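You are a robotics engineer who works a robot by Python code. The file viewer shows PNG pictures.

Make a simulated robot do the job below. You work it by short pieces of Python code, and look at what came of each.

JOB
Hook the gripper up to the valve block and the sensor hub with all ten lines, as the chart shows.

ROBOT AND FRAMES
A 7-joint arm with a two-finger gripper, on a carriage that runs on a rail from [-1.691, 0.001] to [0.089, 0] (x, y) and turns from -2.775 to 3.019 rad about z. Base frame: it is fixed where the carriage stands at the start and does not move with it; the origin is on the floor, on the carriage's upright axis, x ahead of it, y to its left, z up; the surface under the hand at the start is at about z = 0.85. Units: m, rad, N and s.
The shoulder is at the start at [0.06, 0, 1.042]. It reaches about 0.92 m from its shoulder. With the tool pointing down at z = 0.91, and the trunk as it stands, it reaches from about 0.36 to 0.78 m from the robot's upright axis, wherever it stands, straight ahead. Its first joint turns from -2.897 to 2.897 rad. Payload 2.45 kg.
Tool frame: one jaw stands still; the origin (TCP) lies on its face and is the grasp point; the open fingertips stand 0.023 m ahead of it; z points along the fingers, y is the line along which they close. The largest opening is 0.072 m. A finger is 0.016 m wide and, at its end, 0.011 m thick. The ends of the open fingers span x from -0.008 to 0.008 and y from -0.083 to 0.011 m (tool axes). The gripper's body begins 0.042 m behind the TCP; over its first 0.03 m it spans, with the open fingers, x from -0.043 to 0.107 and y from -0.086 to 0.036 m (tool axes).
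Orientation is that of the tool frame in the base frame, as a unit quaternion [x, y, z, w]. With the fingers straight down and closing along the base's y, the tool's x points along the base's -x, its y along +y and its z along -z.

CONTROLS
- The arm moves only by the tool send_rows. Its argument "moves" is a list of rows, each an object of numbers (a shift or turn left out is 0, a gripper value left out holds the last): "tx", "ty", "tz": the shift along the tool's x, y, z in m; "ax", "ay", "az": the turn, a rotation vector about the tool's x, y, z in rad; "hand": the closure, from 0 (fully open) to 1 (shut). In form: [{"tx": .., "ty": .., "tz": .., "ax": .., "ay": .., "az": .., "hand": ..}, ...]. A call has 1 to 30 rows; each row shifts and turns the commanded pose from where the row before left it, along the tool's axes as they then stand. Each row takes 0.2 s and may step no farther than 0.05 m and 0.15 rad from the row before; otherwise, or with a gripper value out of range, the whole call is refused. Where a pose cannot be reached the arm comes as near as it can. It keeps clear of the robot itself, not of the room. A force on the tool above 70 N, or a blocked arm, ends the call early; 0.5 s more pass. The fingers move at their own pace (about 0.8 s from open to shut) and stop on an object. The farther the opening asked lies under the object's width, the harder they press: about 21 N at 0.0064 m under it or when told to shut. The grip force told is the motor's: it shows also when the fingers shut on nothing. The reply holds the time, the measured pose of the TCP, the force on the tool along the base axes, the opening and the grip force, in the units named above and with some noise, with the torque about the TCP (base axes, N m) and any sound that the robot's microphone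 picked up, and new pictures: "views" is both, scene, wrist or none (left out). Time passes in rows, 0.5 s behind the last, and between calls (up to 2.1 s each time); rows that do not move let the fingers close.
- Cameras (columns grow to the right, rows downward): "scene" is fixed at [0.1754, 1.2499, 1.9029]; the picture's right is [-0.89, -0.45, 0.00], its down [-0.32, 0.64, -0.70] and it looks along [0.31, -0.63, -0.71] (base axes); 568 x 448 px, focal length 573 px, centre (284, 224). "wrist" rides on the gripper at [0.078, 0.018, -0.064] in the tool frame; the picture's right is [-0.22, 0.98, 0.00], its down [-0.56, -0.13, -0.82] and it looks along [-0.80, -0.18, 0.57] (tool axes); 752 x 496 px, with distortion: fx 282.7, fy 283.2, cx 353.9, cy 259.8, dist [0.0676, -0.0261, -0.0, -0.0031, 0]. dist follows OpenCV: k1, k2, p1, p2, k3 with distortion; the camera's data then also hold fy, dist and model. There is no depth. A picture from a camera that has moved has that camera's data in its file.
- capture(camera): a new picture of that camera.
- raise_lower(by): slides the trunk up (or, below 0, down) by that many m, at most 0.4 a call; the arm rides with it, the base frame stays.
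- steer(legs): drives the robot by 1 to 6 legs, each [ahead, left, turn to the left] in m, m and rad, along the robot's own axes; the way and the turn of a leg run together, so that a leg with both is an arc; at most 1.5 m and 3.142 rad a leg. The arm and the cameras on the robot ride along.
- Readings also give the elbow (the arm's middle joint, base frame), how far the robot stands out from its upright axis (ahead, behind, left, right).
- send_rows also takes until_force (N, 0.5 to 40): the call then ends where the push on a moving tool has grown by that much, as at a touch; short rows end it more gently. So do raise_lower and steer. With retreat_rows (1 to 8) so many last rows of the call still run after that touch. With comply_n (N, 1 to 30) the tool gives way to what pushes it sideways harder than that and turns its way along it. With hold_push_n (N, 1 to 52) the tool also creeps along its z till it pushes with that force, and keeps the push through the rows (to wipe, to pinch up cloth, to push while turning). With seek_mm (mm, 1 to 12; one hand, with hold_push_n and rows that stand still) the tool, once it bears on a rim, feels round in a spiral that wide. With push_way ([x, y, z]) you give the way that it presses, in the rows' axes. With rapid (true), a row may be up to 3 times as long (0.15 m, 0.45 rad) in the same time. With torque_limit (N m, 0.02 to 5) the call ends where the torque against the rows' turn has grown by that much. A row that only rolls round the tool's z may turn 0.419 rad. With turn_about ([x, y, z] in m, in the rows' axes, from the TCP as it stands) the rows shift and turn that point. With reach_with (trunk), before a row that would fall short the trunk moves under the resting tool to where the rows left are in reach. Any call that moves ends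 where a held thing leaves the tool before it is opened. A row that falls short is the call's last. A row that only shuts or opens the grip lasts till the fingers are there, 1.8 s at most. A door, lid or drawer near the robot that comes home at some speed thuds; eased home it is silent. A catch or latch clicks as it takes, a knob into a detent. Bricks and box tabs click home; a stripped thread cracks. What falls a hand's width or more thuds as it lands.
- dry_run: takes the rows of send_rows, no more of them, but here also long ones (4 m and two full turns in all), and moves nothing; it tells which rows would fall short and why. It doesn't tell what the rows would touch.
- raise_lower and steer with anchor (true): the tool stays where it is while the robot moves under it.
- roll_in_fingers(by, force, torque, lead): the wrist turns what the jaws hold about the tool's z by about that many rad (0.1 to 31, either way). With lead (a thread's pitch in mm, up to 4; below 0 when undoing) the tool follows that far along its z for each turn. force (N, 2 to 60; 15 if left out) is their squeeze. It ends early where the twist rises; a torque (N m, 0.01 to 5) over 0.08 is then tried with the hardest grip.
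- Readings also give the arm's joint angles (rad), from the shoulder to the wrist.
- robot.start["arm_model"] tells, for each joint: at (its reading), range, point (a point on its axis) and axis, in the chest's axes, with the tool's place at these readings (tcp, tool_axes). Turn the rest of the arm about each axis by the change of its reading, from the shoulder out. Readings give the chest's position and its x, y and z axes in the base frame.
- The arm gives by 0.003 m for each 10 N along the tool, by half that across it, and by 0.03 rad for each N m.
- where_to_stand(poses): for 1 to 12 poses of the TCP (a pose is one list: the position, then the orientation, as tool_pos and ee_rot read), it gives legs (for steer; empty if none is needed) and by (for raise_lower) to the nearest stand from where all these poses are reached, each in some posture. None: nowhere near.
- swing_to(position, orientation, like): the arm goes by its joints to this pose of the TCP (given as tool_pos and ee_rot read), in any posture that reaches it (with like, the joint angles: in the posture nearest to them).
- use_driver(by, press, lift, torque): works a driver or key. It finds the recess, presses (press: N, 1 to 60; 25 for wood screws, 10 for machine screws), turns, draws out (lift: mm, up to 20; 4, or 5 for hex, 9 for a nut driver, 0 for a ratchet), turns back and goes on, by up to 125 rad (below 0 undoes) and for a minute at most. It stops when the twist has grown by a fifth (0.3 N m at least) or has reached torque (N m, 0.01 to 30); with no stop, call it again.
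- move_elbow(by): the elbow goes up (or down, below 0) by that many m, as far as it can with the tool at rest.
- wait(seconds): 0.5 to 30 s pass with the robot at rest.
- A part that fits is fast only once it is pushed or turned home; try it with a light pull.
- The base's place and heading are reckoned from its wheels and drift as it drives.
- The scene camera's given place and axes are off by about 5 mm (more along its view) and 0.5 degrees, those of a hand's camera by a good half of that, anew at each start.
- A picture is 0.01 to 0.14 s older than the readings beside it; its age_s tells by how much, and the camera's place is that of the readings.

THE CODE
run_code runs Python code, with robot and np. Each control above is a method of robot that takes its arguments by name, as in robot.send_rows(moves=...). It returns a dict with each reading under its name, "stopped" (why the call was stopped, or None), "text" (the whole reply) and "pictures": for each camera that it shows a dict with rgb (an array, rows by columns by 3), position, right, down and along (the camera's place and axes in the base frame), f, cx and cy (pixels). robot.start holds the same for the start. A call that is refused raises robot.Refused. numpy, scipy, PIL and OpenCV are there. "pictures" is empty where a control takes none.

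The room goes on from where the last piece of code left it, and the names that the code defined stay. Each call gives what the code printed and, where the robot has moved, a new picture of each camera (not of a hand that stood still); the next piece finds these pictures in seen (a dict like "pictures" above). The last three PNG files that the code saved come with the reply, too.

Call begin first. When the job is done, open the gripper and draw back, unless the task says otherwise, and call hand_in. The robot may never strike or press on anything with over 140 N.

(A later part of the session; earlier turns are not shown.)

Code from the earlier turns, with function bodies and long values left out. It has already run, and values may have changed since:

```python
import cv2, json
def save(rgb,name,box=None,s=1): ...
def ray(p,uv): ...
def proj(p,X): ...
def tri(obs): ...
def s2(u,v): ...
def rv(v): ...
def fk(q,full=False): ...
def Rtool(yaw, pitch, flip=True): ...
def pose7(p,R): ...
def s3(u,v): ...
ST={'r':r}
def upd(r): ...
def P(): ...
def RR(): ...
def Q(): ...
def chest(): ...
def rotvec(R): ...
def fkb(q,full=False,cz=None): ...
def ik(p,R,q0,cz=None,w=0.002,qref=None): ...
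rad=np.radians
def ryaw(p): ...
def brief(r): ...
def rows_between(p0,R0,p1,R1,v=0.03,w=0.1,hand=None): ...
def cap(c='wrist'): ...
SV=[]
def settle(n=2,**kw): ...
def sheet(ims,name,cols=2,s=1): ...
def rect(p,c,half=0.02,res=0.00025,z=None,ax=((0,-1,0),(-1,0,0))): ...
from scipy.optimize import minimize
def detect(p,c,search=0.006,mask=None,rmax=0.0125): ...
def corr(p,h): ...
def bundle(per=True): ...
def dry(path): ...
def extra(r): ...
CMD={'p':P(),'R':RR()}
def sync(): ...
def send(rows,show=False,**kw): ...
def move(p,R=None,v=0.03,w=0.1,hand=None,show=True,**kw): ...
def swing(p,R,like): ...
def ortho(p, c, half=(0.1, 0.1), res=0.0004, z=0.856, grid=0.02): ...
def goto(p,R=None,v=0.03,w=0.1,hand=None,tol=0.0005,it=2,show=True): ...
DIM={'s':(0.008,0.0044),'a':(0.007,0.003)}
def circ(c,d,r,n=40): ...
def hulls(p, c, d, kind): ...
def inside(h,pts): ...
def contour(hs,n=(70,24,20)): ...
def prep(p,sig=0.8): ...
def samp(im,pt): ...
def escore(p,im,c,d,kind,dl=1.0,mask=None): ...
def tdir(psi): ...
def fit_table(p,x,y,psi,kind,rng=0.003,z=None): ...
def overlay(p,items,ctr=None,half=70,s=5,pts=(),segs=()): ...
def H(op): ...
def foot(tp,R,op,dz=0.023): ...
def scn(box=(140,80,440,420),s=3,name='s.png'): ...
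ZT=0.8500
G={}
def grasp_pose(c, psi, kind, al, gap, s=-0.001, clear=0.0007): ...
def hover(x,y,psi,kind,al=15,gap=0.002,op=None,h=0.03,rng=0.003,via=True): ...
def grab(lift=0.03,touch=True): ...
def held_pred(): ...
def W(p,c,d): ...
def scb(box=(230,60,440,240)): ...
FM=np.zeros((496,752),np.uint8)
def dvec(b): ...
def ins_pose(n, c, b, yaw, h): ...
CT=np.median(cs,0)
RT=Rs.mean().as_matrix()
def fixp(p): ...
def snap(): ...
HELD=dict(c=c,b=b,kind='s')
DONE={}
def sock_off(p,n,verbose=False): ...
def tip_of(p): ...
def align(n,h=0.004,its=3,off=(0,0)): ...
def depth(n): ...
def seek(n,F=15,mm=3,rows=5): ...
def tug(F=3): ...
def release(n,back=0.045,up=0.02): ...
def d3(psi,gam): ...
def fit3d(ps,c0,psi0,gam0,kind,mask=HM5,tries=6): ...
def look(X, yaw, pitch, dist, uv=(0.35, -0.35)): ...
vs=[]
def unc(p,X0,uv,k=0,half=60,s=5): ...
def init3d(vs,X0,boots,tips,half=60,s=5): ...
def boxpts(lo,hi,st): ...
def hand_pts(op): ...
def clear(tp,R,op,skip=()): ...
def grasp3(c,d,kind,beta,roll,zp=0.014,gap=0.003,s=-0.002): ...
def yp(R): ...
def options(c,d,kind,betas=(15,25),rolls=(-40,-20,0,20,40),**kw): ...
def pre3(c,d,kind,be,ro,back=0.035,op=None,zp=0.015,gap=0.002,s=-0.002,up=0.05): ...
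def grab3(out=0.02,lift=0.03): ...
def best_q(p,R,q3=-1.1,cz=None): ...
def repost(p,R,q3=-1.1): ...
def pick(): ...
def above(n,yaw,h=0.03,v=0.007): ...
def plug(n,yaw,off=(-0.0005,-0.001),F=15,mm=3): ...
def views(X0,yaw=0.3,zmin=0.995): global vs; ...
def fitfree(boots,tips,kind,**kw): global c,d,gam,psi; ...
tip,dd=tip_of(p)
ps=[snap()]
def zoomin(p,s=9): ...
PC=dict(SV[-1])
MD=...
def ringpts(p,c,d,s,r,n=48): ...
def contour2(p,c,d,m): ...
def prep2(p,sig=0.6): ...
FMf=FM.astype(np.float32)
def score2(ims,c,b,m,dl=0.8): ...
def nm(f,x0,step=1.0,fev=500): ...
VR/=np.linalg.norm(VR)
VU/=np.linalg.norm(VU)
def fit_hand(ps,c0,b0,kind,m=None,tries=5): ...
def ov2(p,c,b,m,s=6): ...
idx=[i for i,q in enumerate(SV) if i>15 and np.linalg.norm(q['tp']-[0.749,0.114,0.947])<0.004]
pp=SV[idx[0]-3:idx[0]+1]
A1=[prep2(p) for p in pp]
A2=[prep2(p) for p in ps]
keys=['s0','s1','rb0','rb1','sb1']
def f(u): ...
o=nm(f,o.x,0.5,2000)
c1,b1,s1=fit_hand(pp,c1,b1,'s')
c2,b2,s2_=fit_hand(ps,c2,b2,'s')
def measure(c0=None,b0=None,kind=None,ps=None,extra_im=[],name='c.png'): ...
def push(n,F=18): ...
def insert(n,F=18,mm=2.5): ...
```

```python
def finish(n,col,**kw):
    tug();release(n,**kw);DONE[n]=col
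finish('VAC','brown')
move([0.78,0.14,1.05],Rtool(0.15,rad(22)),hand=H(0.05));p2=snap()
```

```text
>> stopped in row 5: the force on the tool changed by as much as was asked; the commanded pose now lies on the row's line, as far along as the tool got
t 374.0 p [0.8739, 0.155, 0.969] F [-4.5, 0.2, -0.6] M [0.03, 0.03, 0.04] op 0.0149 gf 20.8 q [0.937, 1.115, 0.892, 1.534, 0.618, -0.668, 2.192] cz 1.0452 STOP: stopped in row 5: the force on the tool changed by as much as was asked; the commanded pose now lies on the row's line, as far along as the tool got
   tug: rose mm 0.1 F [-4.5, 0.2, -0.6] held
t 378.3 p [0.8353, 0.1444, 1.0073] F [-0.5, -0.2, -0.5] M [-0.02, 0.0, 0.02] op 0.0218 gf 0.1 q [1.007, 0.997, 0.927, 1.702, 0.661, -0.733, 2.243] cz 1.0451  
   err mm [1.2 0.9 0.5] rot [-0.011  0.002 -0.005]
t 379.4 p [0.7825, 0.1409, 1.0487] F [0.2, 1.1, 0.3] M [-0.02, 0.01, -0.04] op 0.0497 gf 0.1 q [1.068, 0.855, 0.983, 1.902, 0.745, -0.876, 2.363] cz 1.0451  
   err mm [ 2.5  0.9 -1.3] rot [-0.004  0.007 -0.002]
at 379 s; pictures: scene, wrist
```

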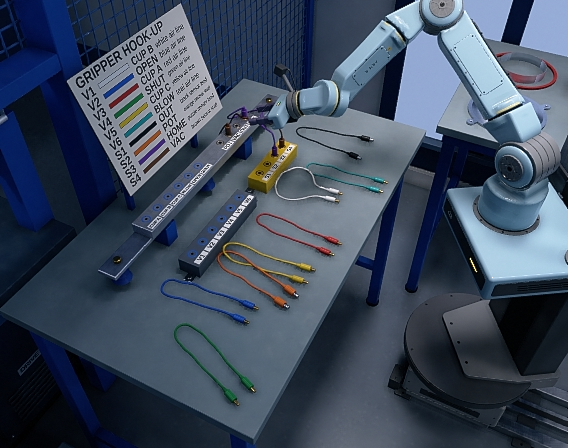

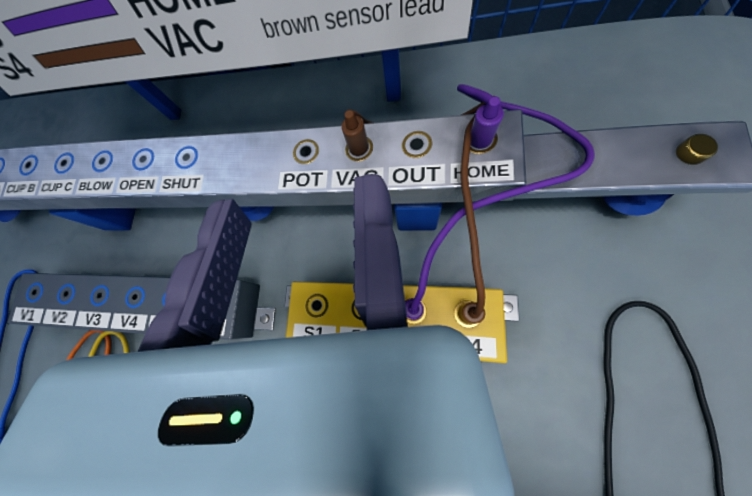

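```python
def safe(p,R,**kw):
    t=dry([(p,R)])
    if 'every row' not in t: print('DRY:',t);return None
    return move(p,R,**kw)
move([0.68,0.08,1.06],Rtool(0.1,rad(35)),show=False)
safe([0.61,-0.06,0.98],Rtool(0.0,rad(55)));p1=snap()
f=fit_table(p1,0.579,-0.11,0,'s',rng=0.005);print(f)
def grasp_pose(c,psi,kind,al,gap,s=-0.003,clear=0.0007):
    r=DIM[kind][0];R=Rtool(psi,rad(90+al))
    low=0.0236*np.cos(rad(al))+0.008*abs(np.sin(rad(al)))
    zp=(low+clear-r)/np.cos(rad(al))
    tp=np.array([c[0],c[1],ZT+r])+s*tdir(psi)-zp*R[:,2]+(r+gap)*R[:,1]
    return tp,R,zp
def hover(x,y,psi,kind,al=15,gap=0.002,op=None,h=0.03,rng=0.003):
    r=DIM[kind][0];op=2*r+gap+0.004 if op is None else op
    tp,R,zp=grasp_pose([x,y],psi,kind,al,gap)
    t=dry([(tp+[0,0,0.08],R),(tp,R)])
    if 'every row' not in t: print('DRY:',t);return False
    move(tp+[0,0,0.08],R,hand=H(0.045),show=False)
    goto(tp+[0,0,h]+R[:,1]*0.014,R,v=0.015,it=1,show=False)
    p=snap();c,ps,sc=fit_table(p,x,y,psi,kind,rng)
    print('fit',c,np.degrees(ps).round(1),'score',round(sc,2),'shift',((c[:2]-[x,y])*1000).round(1),'q',Q())
    tp,R,zp=grasp_pose(c,ps,kind,al,gap)
    G.update(c=c,psi=ps,kind=kind,al=al,gap=gap,op=op,tp=tp,R=R,zp=zp)
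    save(overlay(p,[(c,tdir(ps),kind)],segs=foot(tp,R,op),half=70,s=3),'a.png');return True
def grab(lift=0.03):
    tp,R=G['tp'],G['R']
    goto(tp+[0,0,0.025],R,hand=H(G['op']),v=0.015,it=1,show=False)
    r=move(tp+[0,0,0.017],R,v=0.004,until_force=3,show=False)
    e=tp+[0,0,0.017]-P();e[2]=0
    r=move(tp+e+[0,0,-0.004],R,v=0.003,until_force=2.5,show=False)
    print('touch dz mm',round((P()[2]-tp[2])*1000,1),'xy err',((P()-tp)[:2]*1000).round(1))
    if P()[2]-tp[2]>0.0035: print('EARLY CONTACT');return False
    G['pre']=snap()
    r=send([dict(hand=1.0)]);print('opening',r['opening'],r['grip_force'])
    G['Tg']=(P(),RR())
    move(CMD['p']+[0,0,lift],v=0.008,show=False)
    return True
def send(rows,show=False,**kw):
    r=None
    for i in range(0,len(rows),30):
        ch=rows[i:i+30]
        r=upd(robot.send_rows(moves=ch,**kw))
        for l in r['text'].split('\n'):
            if not l.startswith(('t:','tool_pos','ee_rot','wrist_force','moment','opening','grip_force','joint angles','elbow','trunk travel','robot x','stands out','chest','joints allow','mean force')):
                print('   >>',l.replace('the force on the tool changed by as much as was asked; the commanded pose now lies on the row\'s line, as far along as the tool got','force guard'))
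        for w in ch:
            CMD['p']=CMD['p']+CMD['R']@[w.get('tx',0),w.get('ty',0),w.get('tz',0)]
            CMD['R']=CMD['R']@rv([w.get('ax',0),w.get('ay',0),w.get('az',0)])
        if r['stopped'] or 'hold_push_n' in kw or 'comply_n' in kw: sync()
        if r['stopped']: break
    if show: brief(r)
    return r
def brief(r): print('p',r['tool_pos'],'F',r['wrist_force'],'op',r['opening'],'q',np.round(r['joint angles'],2),'STOPPED' if r['stopped'] else '')
hover(f[0][0],f[0][1],f[1],'s')
```

```text
t 382.4 p [0.6116, -0.0606, 0.9797] F [-0.4, 0.2, -0.7] M [0.02, -0.02, -0.02] op 0.0497 gf 0.1 q [1.389, 0.513, 0.7, 2.251, 0.974, -0.25, 1.976] cz 1.0455  
   err mm [ 1.6 -0.6 -0.3] rot [-0.006  0.005 -0.002]
(array([ 0.5784, -0.1104,  0.8575]), np.float64(0.11606948847090745), np.float64(8.06849479675293))
fit [ 0.576  -0.1117  0.8575] 6.6 score 6.69 shift [-2.3 -1.3] q [ 0.483  0.833 -0.614  1.766  0.103  1.087  2.056]
at 387 s; pictures: scene, wrist, a.png
```

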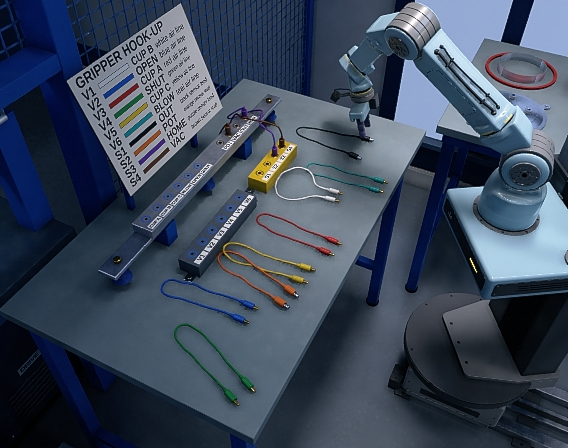

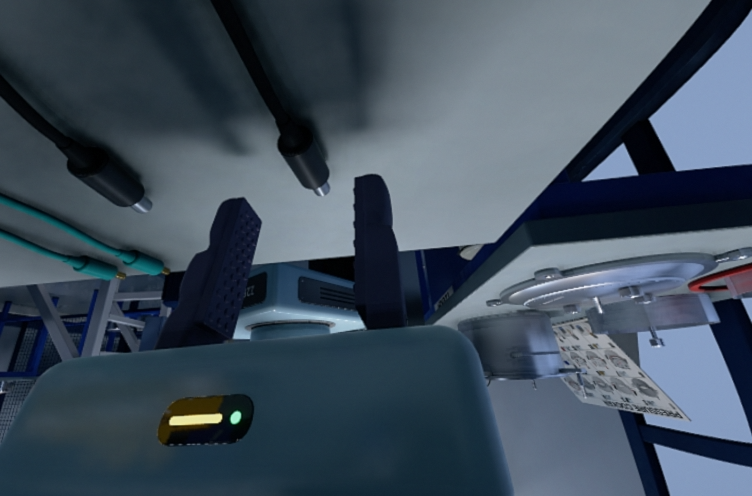

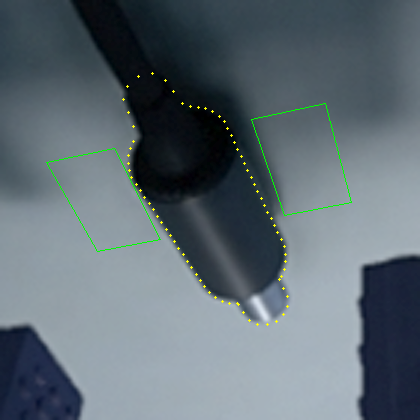

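```python
_gp=grasp_pose
def grasp_pose(c,psi,kind,al,gap,s=-0.004,clear=0.0007): return _gp(c,psi,kind,al,gap,s,clear)
G['tp'],G['R'],G['zp']=grasp_pose(G['c'],G['psi'],'s',15,0.002)
B=(200,0,440,300);ims=[]
if pick():
    for pp,pit in [([0.56,-0.12,1.0],90),([0.53,-0.10,1.13],75),([0.52,-0.08,1.26],60),([0.55,0.17,1.26],55)]:
        move(pp,Rtool(0.1,rad(pit)),v=0.015,w=0.06,show=False)
    upd(robot.wait(seconds=1));brief(ST['r'])
```

```text
>> stopped in row 8: force guard
touch dz mm -1.8 xy err [-1.4 -1.1]
opening 0.0148 21.3
in hand [ 0.2 -6.2 15.3] 14.6 score 4.3 prior [-2.9 -6.6 17.7] 15.0 tip [-24.   -6.2  21.6]
p [0.549, 0.1709, 1.2626] F [-1.0, -0.3, -1.2] op 0.0148 q [ 1.46 -0.18  1.09  1.88 -0.11  0.86  3.01]
at 405 s; pictures: scene, wrist, c.png
```

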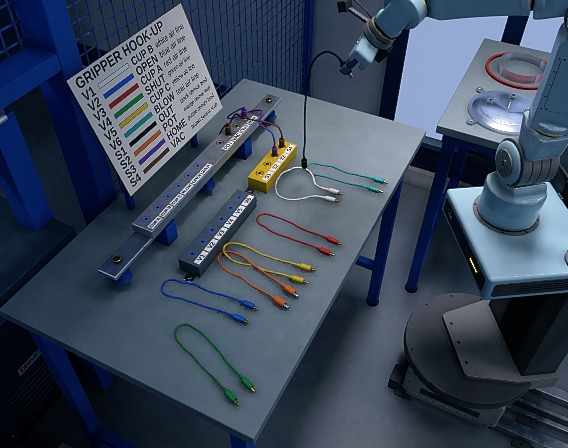

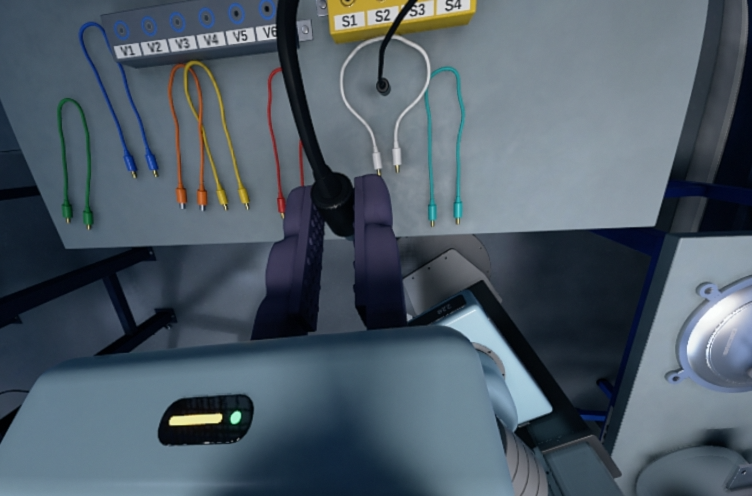

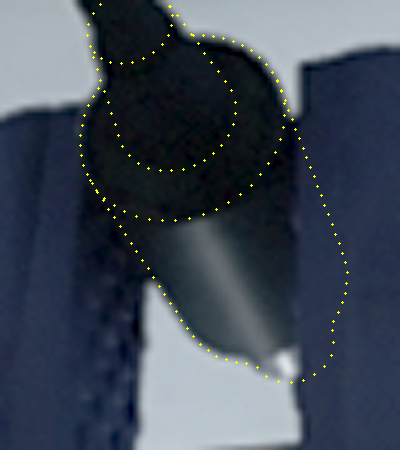

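```python
B=(200,60,400,240);ims=[]
for pp,pit in [([0.56,0.155,1.23],55),([0.58,0.155,1.18],52),([0.63,0.165,1.13],40),([0.69,0.185,1.09],28),([0.745,0.20,1.04],15)]:
    safe(pp,Rtool(0.05,rad(pit)),v=0.007,w=0.04,show=False)
ims.append(scb(B));measure()
above('S1',0.05);ims.append(scb(B))
sheet(ims,'b.png',cols=2,s=2.8)
```

```text
DRY: would fall short: row 1 (row 1: joint 1, 3, 7 at its end (1 is at the shoulder); short by 0.043 m and 0.122 rad; another posture of the arm reaches the last pose; with reach_with the robot looks for a place from which the rows are in reach)
DRY: would fall short: row 1, 2 (row 1: joint 1, 3, 7 at its end (1 is at the shoulder); short by 0.046 m and 0.122 rad; another posture of the arm reaches the last pose; with reach_with the robot looks for a place from which the rows are in reach)
in hand [ 0.7 -6.2 15. ] 15.3 score 4.91 prior [ 0.2 -6.2 15.3] 14.6 tip [-23.4  -6.2  21.6]
would fall short: row 1, 2, 3, 4 (row 1: joint 1, 3 at its end (1 is at the shoulder); short by 0.06 m and 0.122 rad; another posture of the arm reaches the last pose; with reach_with the robot looks for a place from which the rows are in reach) [(1.9, 'fix', 'hub'), (1.9, 'mov', 'hub'), (22.6, 'slab', 'hub'), (29.6, 'slab', 'valve')]
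at 417 s; pictures: scene, wrist, c.png, b.png
```

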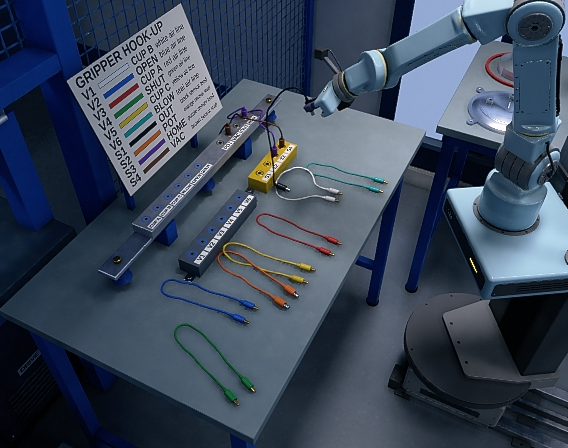

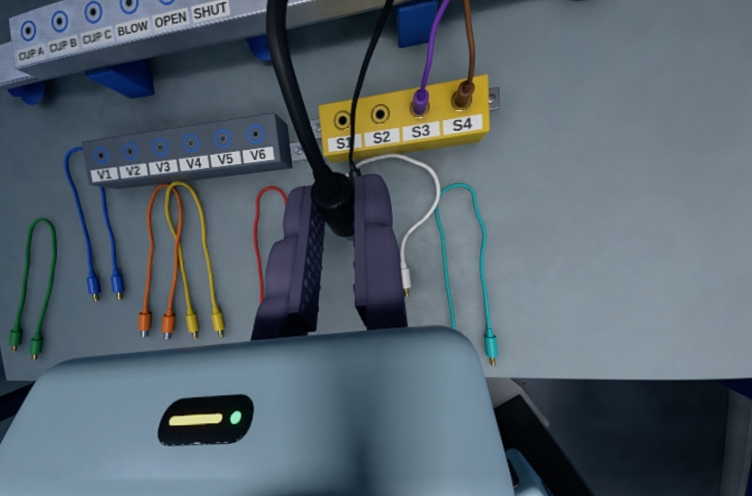

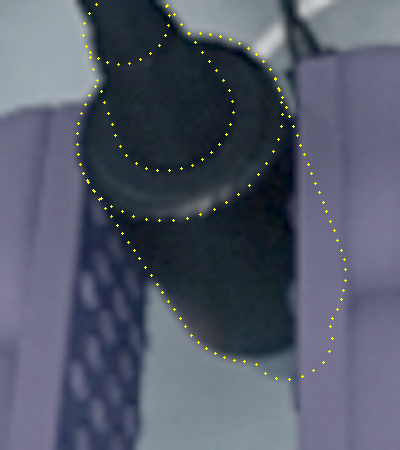

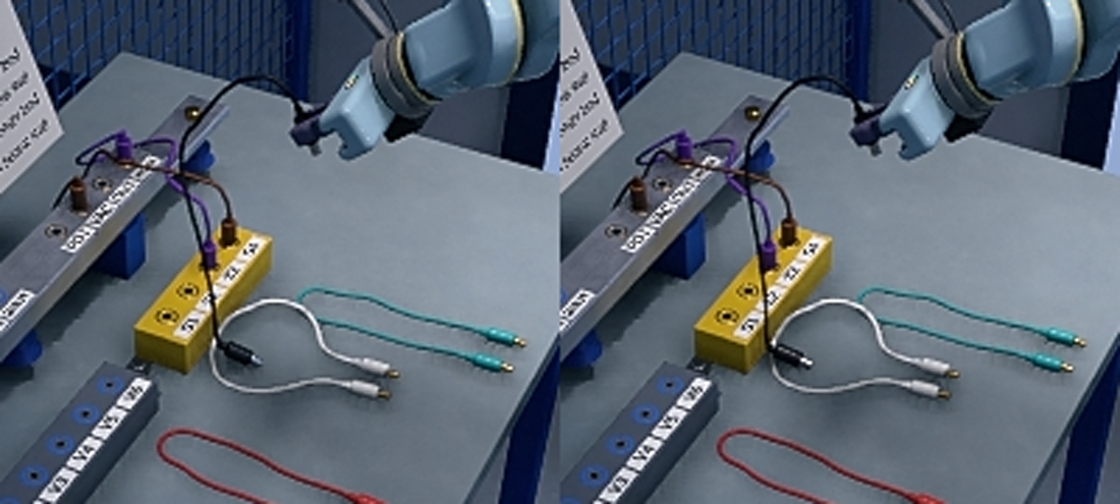

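```python
print(Q())
for pp,pit in [([0.58,0.15,1.19],52),([0.56,0.14,1.26],58)]:
    safe(pp,Rtool(0.05,rad(pit)),v=0.012,w=0.05)
def selfpath(q1,n=12):
    q0=Q();p0=P();R0=RR()
    dev=[(np.linalg.norm(fkb(q0*(1-s)+q1*s)[0]-p0),np.linalg.norm(rotvec(R0.T@fkb(q0*(1-s)+q1*s)[1]))) for s in np.linspace(0,1,n)]
    return np.max(dev,0).round(3)
for q3 in [1.0,0.5,0,-0.5,-1.0,-1.5,-2.0]:
    q,e=best_q(CMD['p'],CMD['R'],q3);print(q3,q.round(2),round(e,4),selfpath(q))
```

```text
[ 2.639 -0.255  2.267  2.124  0.859 -0.005  2.55 ]
p [0.5802, 0.1507, 1.1916] F [-0.1, -0.1, -0.5] op 0.0148 q [ 2.04 -0.39  1.44  2.03  0.53  0.66  2.54] 
   err mm [0.2 0.7 1.6] rot [ 0.005 -0.003 -0.003]
p [0.5582, 0.1391, 1.2614] F [-0.9, 0.1, -0.4] op 0.0148 q [ 1.95 -0.41  1.24  1.85  0.28  1.06  2.53] 
   err mm [-1.8 -0.9  1.4] rot [-0.003  0.003 -0.003]
1.0 [ 2.31 -0.88  1.03  1.85  0.63  1.65  1.87] 0.0 [0.011 0.056]
0.5 [ 2.62 -1.21  0.76  1.85  0.52  2.38  1.32] 0.0001 [0.043 0.168]
0 [ 2.73 -1.3   0.66  1.85  0.28  2.79  0.96] 0.0001 [0.065 0.252]
-0.5 [ 2.74 -1.31  0.64  1.85  0.22  2.86  0.9 ] 0.0 [0.069 0.27 ]
-1.0 [-1.22  0.37 -1.88  1.85  0.22  1.02  2.6 ] 0.0 [0.088 0.391]
-1.5 [-1.22  0.37 -1.88  1.85  0.22  1.02  2.6 ] 0.0 [0.088 0.392]
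-2.0 [-0.98  0.67 -2.    1.85  0.54  1.34  2.14] 0.0 [0.158 0.567]
at 421 s; pictures: scene, wrist
```

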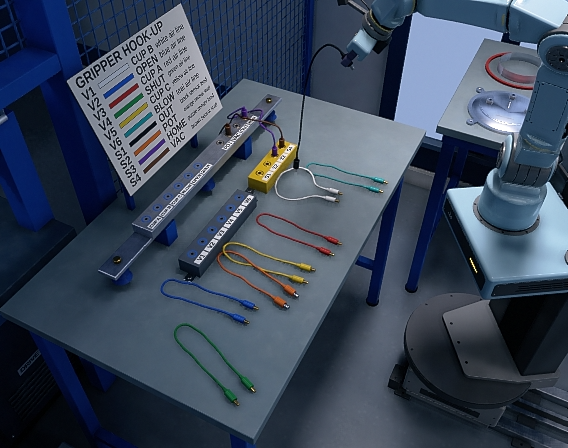

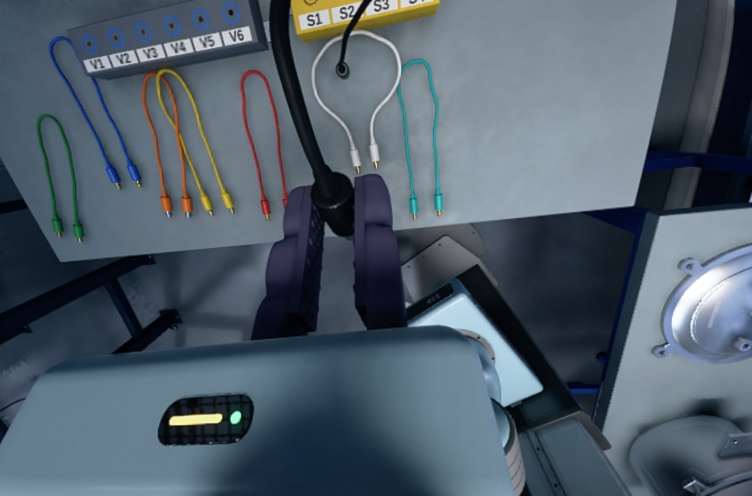

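```python
pt=CMD['p']+[0,0,0.02];q,e=best_q(pt,CMD['R'],-1.2);q0=Q()
path=np.array([fkb(q0*(1-s)+q*s)[0] for s in np.linspace(0,1,7)]);print(q.round(2));print(path.round(3))
if path[:,2].min()>1.22:
    swing(pt,CMD['R'],q);upd(robot.wait(seconds=3))
```

```text
[-1.23  0.36 -1.9   1.79  0.18  1.09  2.6 ]
[[0.559 0.14  1.263]
 [0.53  0.106 1.324]
 [0.542 0.066 1.318]
 [0.573 0.055 1.27 ]
 [0.594 0.071 1.225]
 [0.593 0.102 1.223]
 [0.56  0.14  1.28 ]]
p [0.5605, 0.1394, 1.2803] F [0.7, 0.7, -0.8] op 0.0148 q [-1.19  0.4  -1.92  1.79  0.23  1.12  2.53]
at 435 s; pictures: scene, wrist
```

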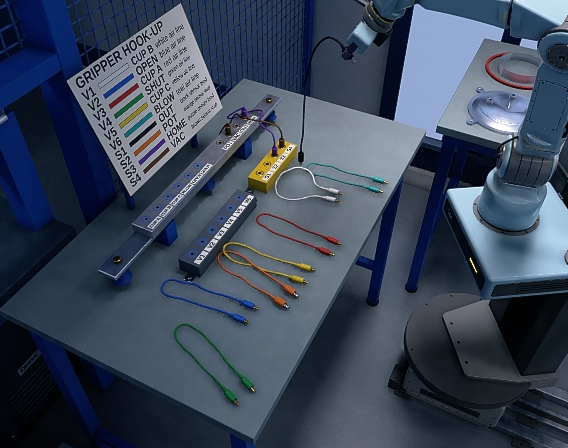

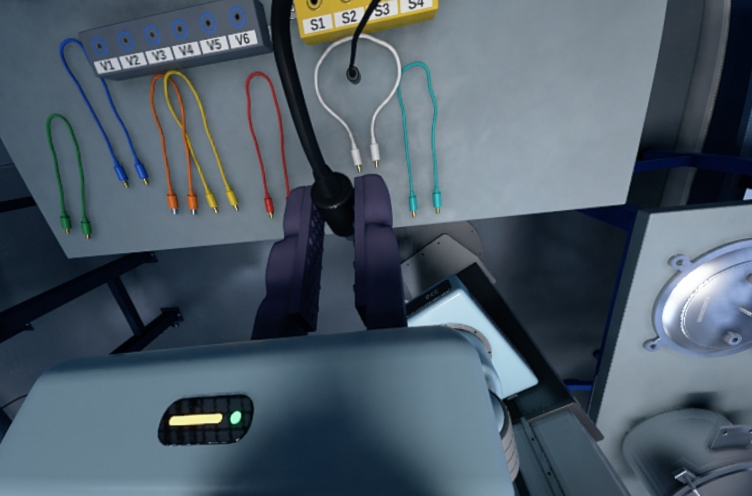

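```python
def path(pts,yaw=0.05,v=0.007,w=0.04,**kw):
    for a in pts:
        pp,pit=a[0],a[1];yw=a[2] if len(a)>2 else yaw
        r=safe(pp,Rtool(yw,rad(pit)),v=v,w=w,show=False,**kw)
        if r is None or r['stopped']: print('PATH HALTED at',pp);brief(ST['r']);return False
    brief(ST['r']);return True
ims=[]
if path([([0.56,0.11,1.22],60),([0.58,0.11,1.18],55),([0.64,0.12,1.13],42),([0.70,0.14,1.08],28),([0.745,0.16,1.03],15)]):
    ims.append(scb(B));measure()
    above('S1',0.05);ims.append(scb(B))
    sheet(ims,'b.png',cols=2,s=2.8)
```

```text
p [0.7461, 0.1612, 1.0308] F [-0.3, 0.6, -0.5] op 0.0148 q [ 0.82  0.74  0.68  2.05  0.72 -1.17  2.86] 
in hand [ 0.3 -6.4 15.4] 14.3 score 5.36 prior [ 0.7 -6.2 15. ] 15.3 tip [-23.9  -6.4  21.6]
every row is in reach [(2.5, 'fix', 'hub'), (2.5, 'mov', 'hub'), (22.7, 'slab', 'hub'), (28.8, 'box', 'table')]
p [0.7494, 0.2028, 0.9471] F [-0.1, -0.6, -0.5] op 0.0148 q [ 0.85  1.09  0.88  1.98  0.77 -1.49  2.75] 
   err mm [ 0.2  0.1 -0.5] rot [-0.004 -0.002  0.004]
at 452 s; pictures: scene, wrist, c.png, b.png
```

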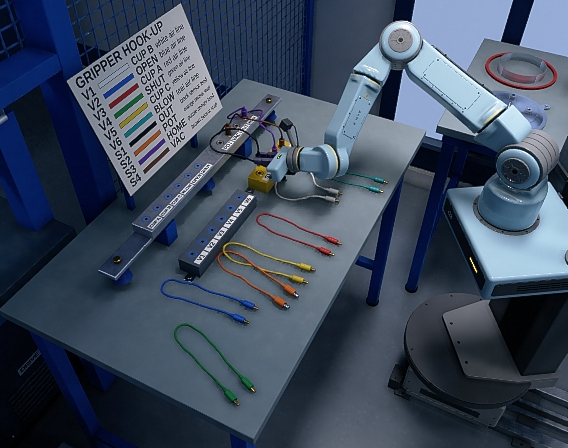

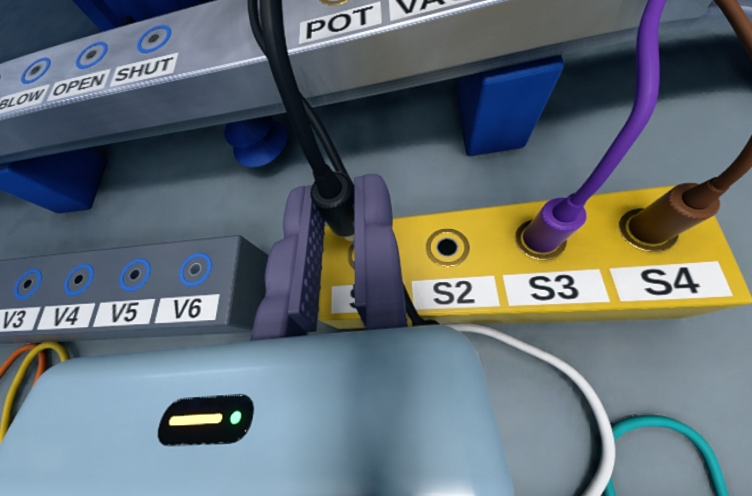

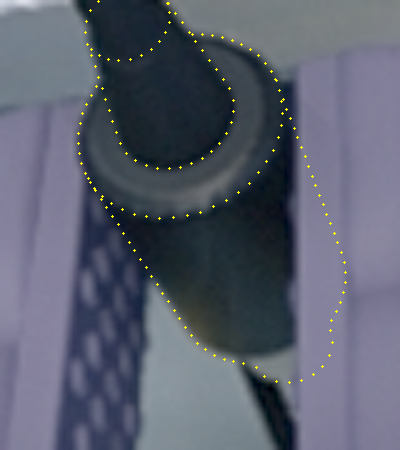

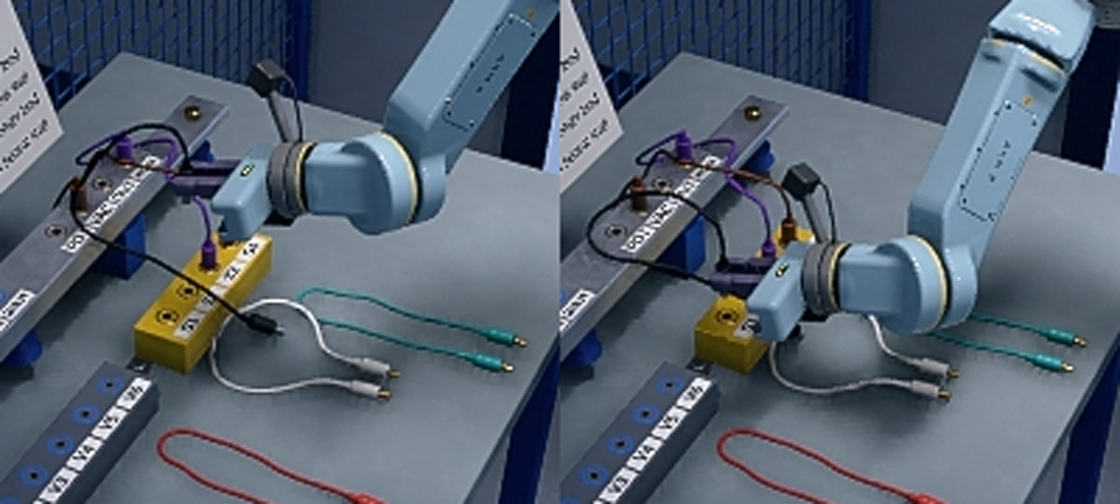

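```python
tp,R=ins_pose('S1',HELD['c'],HELD['b'],-0.35,0.04);safe(tp+[0,-0.02,0],R,v=0.007,w=0.05,until_force=5)
tp,R=ins_pose('S1',HELD['c'],HELD['b'],-0.35,0.02);safe(tp,R,v=0.007,w=0.05,until_force=5)
scn((200,90,360,220),4);
```

```text
p [0.7468, 0.1894, 0.9569] F [-0.1, -0.5, -0.9] op 0.0148 q [ 0.71  1.08  0.86  1.88  1.29 -1.85  2.94] 
   err mm [-0.8  0.4 -0.7] rot [-0.003  0.001 -0.   ]
p [0.748, 0.2078, 0.9369] F [0.2, 0.2, 0.6] op 0.0148 q [ 0.67  1.13  0.85  1.83  1.3  -1.89  2.96] 
   err mm [ 0.4 -1.2 -0.7] rot [-0.001  0.001  0.001]
at 456 s; pictures: scene, wrist, s.png
```

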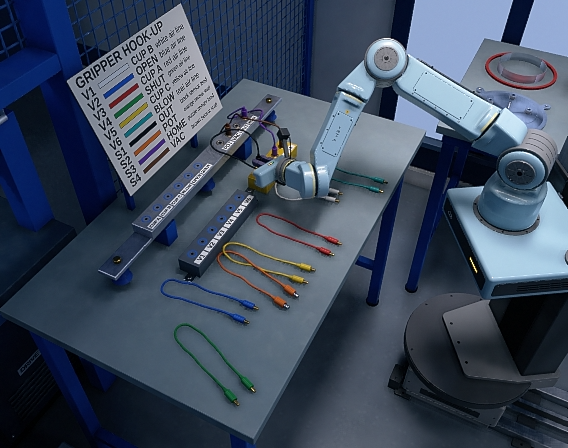

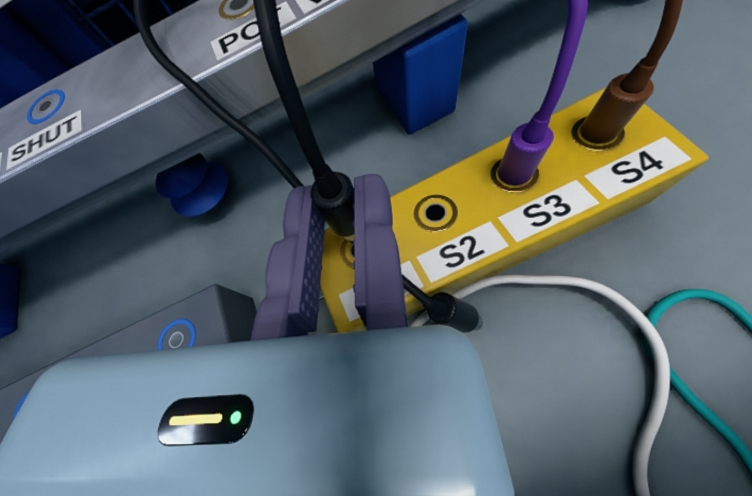

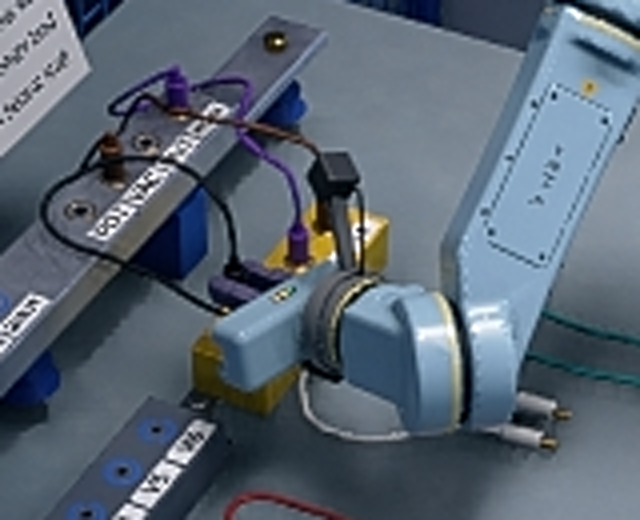

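```python
tp,R=ins_pose('S1',HELD['c'],HELD['b'],0.45,0.05);safe(tp+[0.0,0.04,0.0],R,v=0.007,w=0.05,until_force=5)
p1=snap()
tp,R=ins_pose('S1',HELD['c'],HELD['b'],0.45,0.03);safe(tp+[0.01,-0.005,0],R,v=0.007,w=0.05,until_force=5)
save(p1['rgb'],'a.png',(200,100,520,340),2);scn((200,90,360,220),4);
```

```text
p [0.7529, 0.2356, 0.9661] F [0.6, 0.3, -0.2] op 0.0148 q [ 0.94  1.06  0.91  1.95  0.27 -1.01  2.62] 
   err mm [-0.3 -2.  -1.5] rot [-0.006 -0.001 -0.004]
p [0.7626, 0.192, 0.9452] F [0.5, -0.5, 0.0] op 0.0148 q [ 1.03  1.1   0.9   1.95  0.14 -0.96  2.62] 
   err mm [-0.6 -0.6 -2.4] rot [-0.001 -0.001 -0.005]
at 463 s; pictures: scene, wrist, a.png, s.png
```

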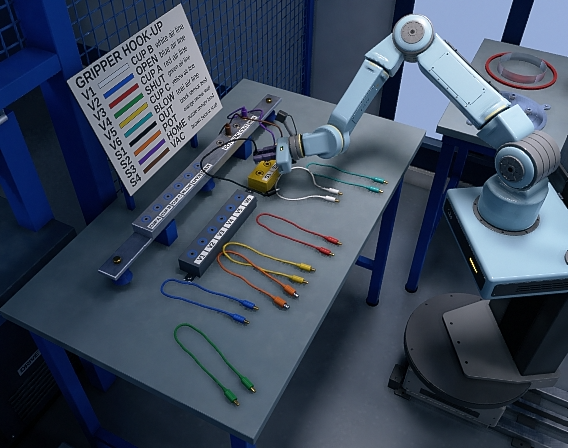

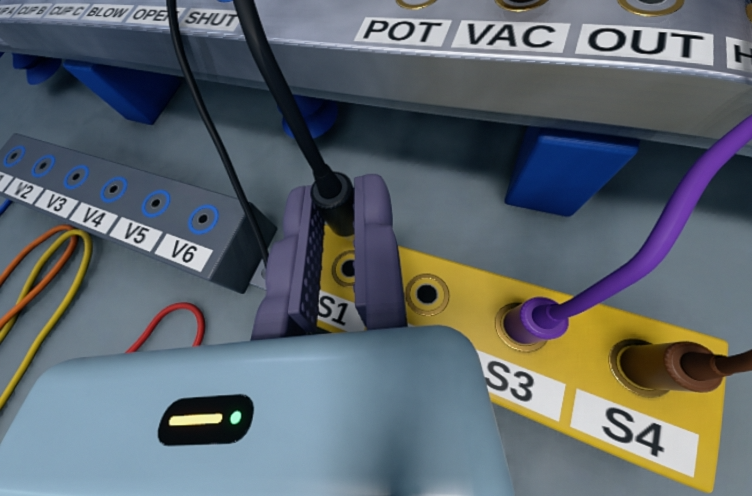

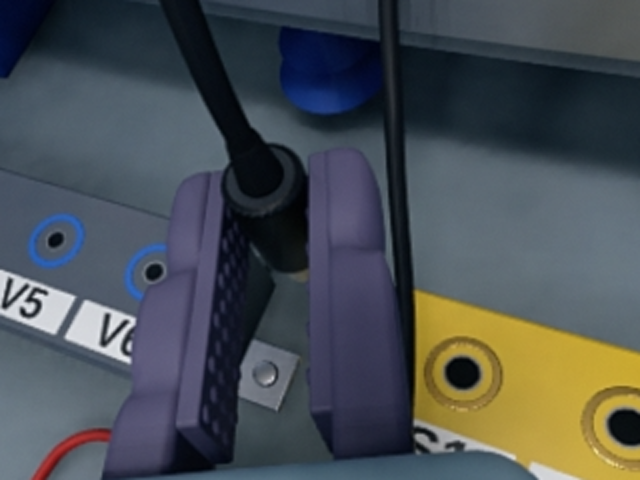

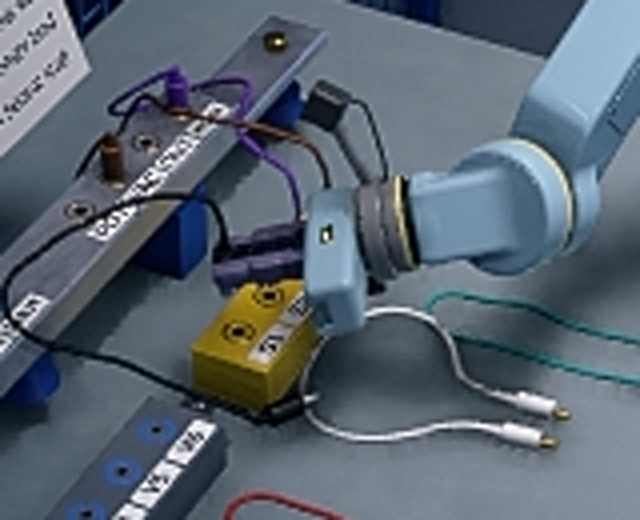

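```python
def plug(n,yaw,off=(-0.001,-0.0012),F=18,mm=3):
    tp,R=ins_pose(n,HELD['c'],HELD['b'],yaw,0.008);r=move(tp,R,v=0.005,until_force=5,show=False)
    if r['stopped']: print('blocked on the way down');depth(n);return False
    o=rv([0,0,yaw])@[off[0],off[1],0]
    align(n,h=0.006,its=2,off=o[:2])
    return insert(n,F,mm)
ok=plug('S1',0.4)
```

```text
align S1 e mm [ 0.9 -1.6 -1.6] tilt [-0.1 -0.  -0. ] rings 2 [ 0.  -0.3  0. ]
align S1 e mm [0.1 0.1 0.8] tilt [ 0.  -0.1  0. ] rings 2 [-0.5 -1.1  0. ]
   >> stopped in row 5: force guard
   tip rel mm [-1.  -0.3  2.1] F [-1.0, -0.8, 0.4] op 0.0148
   >> stopped in row 9: force guard
   tip rel mm [-0.9 -0.8 -4.3] F [-1.1, -0.5, -1.9] op 0.0148
   >> heard: snap
   >> stopped in row 10: force guard
   tip rel mm [-0.8 -0.3 -9.3] F [-1.7, -0.2, 1.1] op 0.0148
SNAP depth 9.3
at 471 s; pictures: scene, wrist, a.png
```

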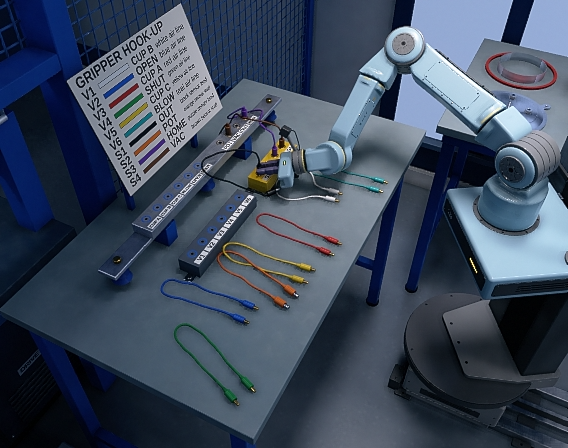

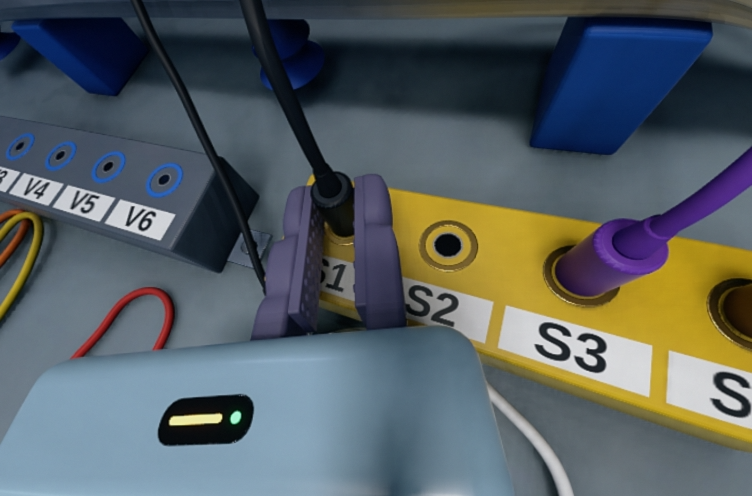

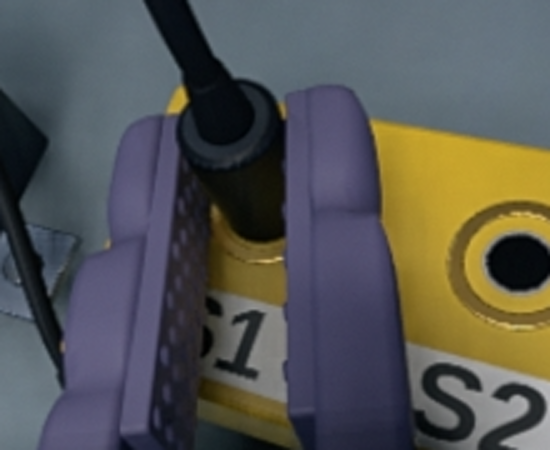

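```python
finish('S1','black',up=0.03)
move(CMD['p']+[-0.03,0,0.05],show=False)
views([0.715,0.235,0.86],yaw=0.35)
save(ortho(vs[2],(0.73,0.24),(0.06,0.08),0.0003,z=0.857,grid=0.01),'b.png')
```

```text
>> stopped in row 5: force guard
   tug: rose mm 0.3 F [-2.8, -1.6, -0.9] held
p [0.715, 0.1773, 0.9494] F [-0.5, 0.2, 0.2] op 0.0216 q [ 1.1   1.09  0.94  2.13  0.26 -1.15  2.63] 
   err mm [ 3.2  0.3 -0.2] rot [-0.003 -0.     0.   ]
[ 1.051  0.642  0.852  2.105  1.117 -0.412  1.89 ]
at 484 s; pictures: scene, wrist, a.png, b.png
```

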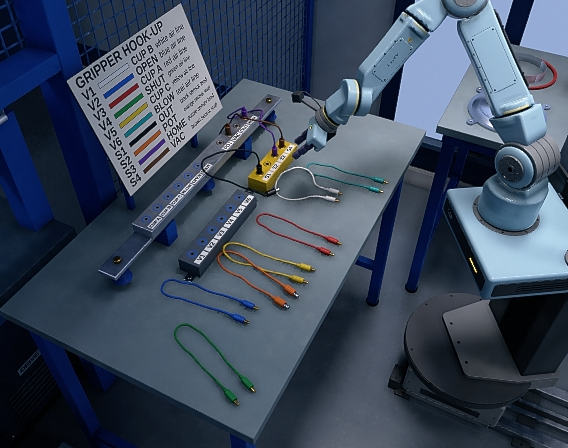

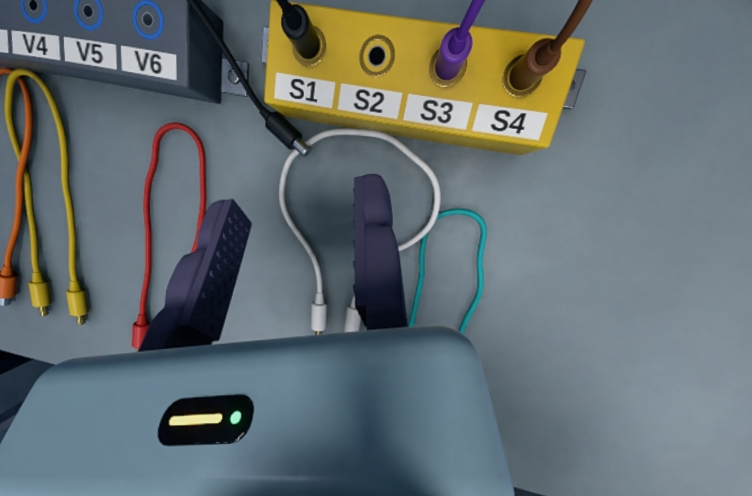

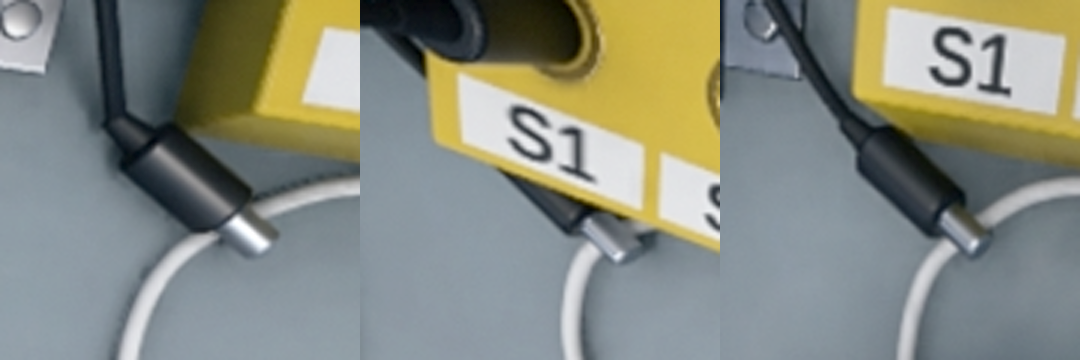

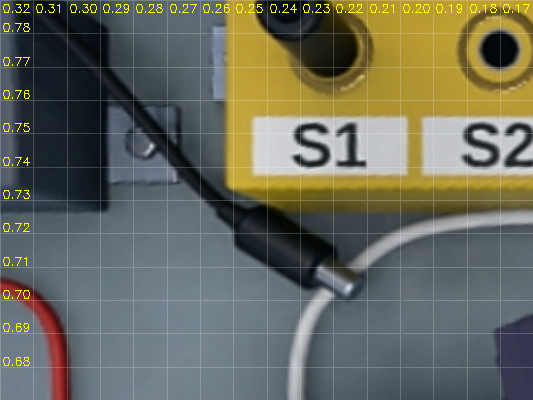

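```python
def cable_pts(pa,ua,pb,ub):
    # points of polyline ua (view a) cut with polyline ub (view b)
    out=[];ub=np.array(ub,float);t=np.linspace(0,len(ub)-1,200);U=np.c_[np.interp(t,range(len(ub)),ub[:,0]),np.interp(t,range(len(ub)),ub[:,1])]
    rb=ray(pb,U);o=np.array(pb['position'])-pa['position']
    for u in ua:
        ra=ray(pa,u)[0];n=np.cross(ra,rb);dist=np.abs(n@o)/np.linalg.norm(n,axis=1);k=dist.argmin()
        out.append(tri([(pa,np.array(u,float)),(pb,U[k])])[0])
    return np.array(out)
save(vs[0]['rgb'],'a.png',(380,40,680,300),2);print(proj(vs[0],[0.7255,0.2535,0.857]))
```

```text
[517.4043 200.8706]
at 484 s; pictures: a.png
```

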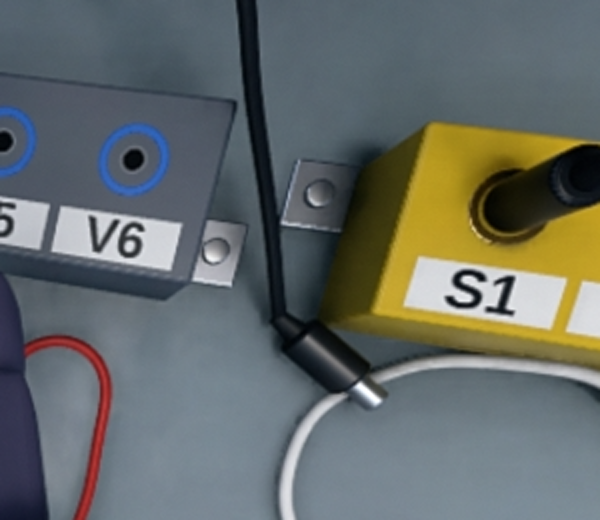

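```python
ub=[(380+u/2,40+v/2) for u,v in [(280,320),(273,260),(266,200),(257,130),(250,60),(246,0)]]
C=cable_pts(vs[2],[(265,113),(251,95),(236,68),(219,40),(193,2)],vs[0],ub);print(C)
def pinch_pose(X,yaw,pitch,op,zp=0.017):
    R=Rtool(yaw,rad(pitch));return np.array(X)-zp*R[:,2]+op/2*R[:,1],R
for X in C[1:4]:
    for yw in (0.2,0.45):
        tp,R=pinch_pose(X,yw,65,0.016);print(X,yw,clear(tp,R,0.016)[:4])
```

```text
[[0.7265 0.2513 0.8552]
 [0.7351 0.2585 0.865 ]
 [0.7487 0.2667 0.8725]
 [0.7613 0.2749 0.8805]
 [0.7751 0.2853 0.8923]]
[0.7351 0.2585 0.865 ] 0.2 [(-3.0, 'fix', 'hub'), (5.6, 'fix', 'table'), (5.6, 'mov', 'table'), (11.2, 'mov', 'valve')]
[0.7351 0.2585 0.865 ] 0.45 [(-5.3, 'fix', 'hub'), (5.6, 'fix', 'table'), (5.6, 'mov', 'table'), (7.2, 'slab', 'S1')]
[0.7487 0.2667 0.8725] 0.2 [(3.0, 'mov', 'valve'), (3.4, 'fix', 'hub'), (11.0, 'slab', 'S1'), (13.2, 'fix', 'table')]
[0.7487 0.2667 0.8725] 0.45 [(0.9, 'fix', 'hub'), (3.9, 'mov', 'valve'), (6.3, 'slab', 'S1'), (13.2, 'fix', 'table')]
[0.7613 0.2749 0.8805] 0.2 [(-1.6, 'mov', 'valve'), (12.5, 'fix', 'hub'), (15.9, 'slab', 'S1'), (21.2, 'fix', 'table')]
[0.7613 0.2749 0.8805] 0.45 [(-2.4, 'mov', 'valve'), (7.8, 'slab', 'S1'), (10.5, 'fix', 'hub'), (21.2, 'fix', 'table')]
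at 484 s; pictures: none, as the robot has not moved
```

```python
X=np.array([0.792,0.298,0.907]);op=0.026
tp,R=pinch_pose(X,0.6,52,op,0.014);print(clear(tp,R,op)[:4])
safe(tp-0.03*R[:,2]+[0,0,0.05],R,hand=H(op));move(tp-0.03*R[:,2],R,v=0.008,until_force=4);p=snap()
save(overlay(p,[],ctr=proj(p,X),pts=[X,C[4],C[3]],segs=foot(tp,R,op,0.014),half=90,s=3),'a.png')
```

```text
[(5.0, 'mov', 'valve'), (13.3, 'box', 'S1'), (16.4, 'fix', 'valve'), (16.7, 'slab', 'S1')]
p [0.7801, 0.271, 0.9926] F [0.5, 0.1, -0.2] op 0.0258 q [ 0.77  0.92  0.87  1.52  2.12 -0.52  0.7 ] 
   err mm [ 3.1 -1.   0.9] rot [-0.001 -0.002  0.005]
p [0.7791, 0.2716, 0.9437] F [0.1, -1.3, -1.2] op 0.0258 q [ 0.72  0.96  0.75  1.55  1.96 -0.4   0.81] 
   err mm [ 2.1 -0.4  2. ] rot [-0.003 -0.001  0.002]
at 488 s; pictures: scene, wrist, a.png
```

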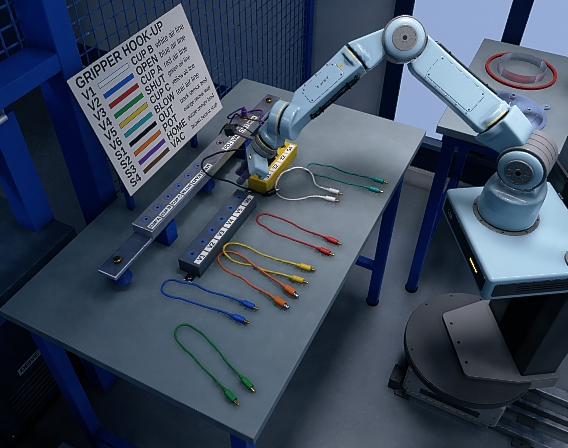

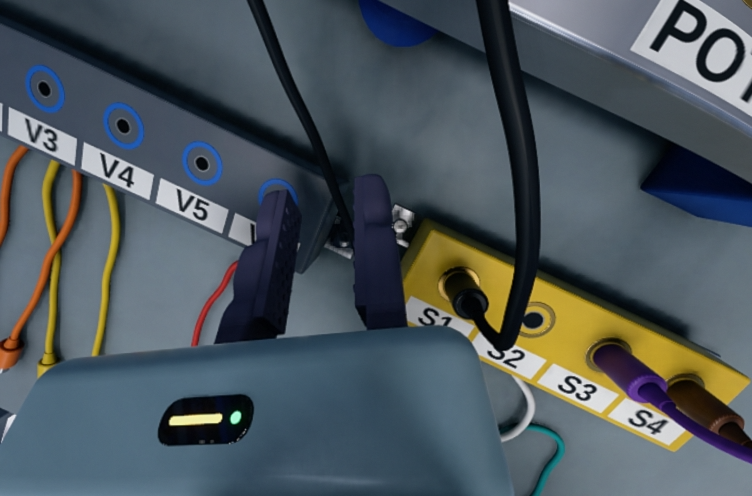

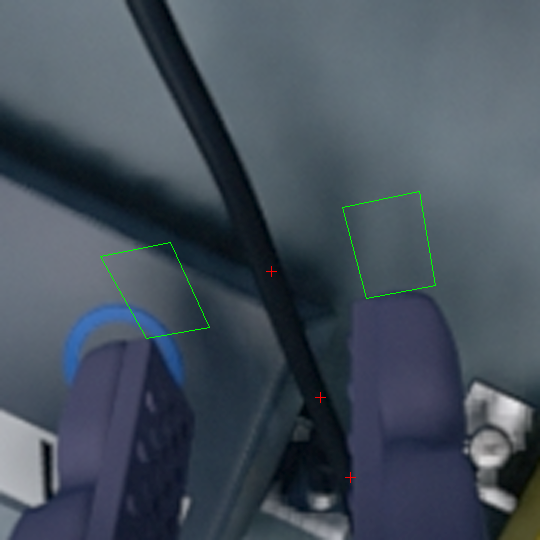

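```python
r=move(tp+R[:,1]*-0.004,R,v=0.005,until_force=4)
r=send([dict(hand=1.0)],show=True)
B=(200,110,340,230);ims=[]
move(CMD['p']+[-0.01,0.0,0.05],v=0.006,until_force=4);ims.append(scb(B))
move(CMD['p']+[-0.06,0.0,0.01],Rtool(0.3,rad(55)),v=0.006,until_force=4);ims.append(scb(B))
sheet(ims,'b.png',cols=2,s=4)
```

```text
p [0.7921, 0.2854, 0.9188] F [0.7, 0.2, -0.5] op 0.0258 q [ 0.67  1.02  0.73  1.48  1.94 -0.4   0.81] 
   err mm [ 2.1 -0.3  0.8] rot [-0.003 -0.001  0.002]
p [0.7924, 0.2853, 0.9187] F [-0.4, 0.4, -0.5] op 0.0041 q [ 0.67  1.03  0.73  1.48  1.95 -0.4   0.81] 
p [0.7834, 0.285, 0.9685] F [-0.8, 0.2, -0.4] op 0.0041 q [ 0.72  0.96  0.81  1.5   2.06 -0.48  0.75] 
   err mm [ 3.4 -0.7  0.5] rot [-0.003 -0.001  0.002]
p [0.7232, 0.2857, 0.9786] F [-0.1, -0.1, 0.0] op 0.0041 q [ 0.51  0.74  0.53  1.7   1.95 -0.46  1.35] 
   err mm [ 3.2 -0.   0.6] rot [-0.002  0.002  0.005]
at 497 s; pictures: scene, wrist, b.png
```

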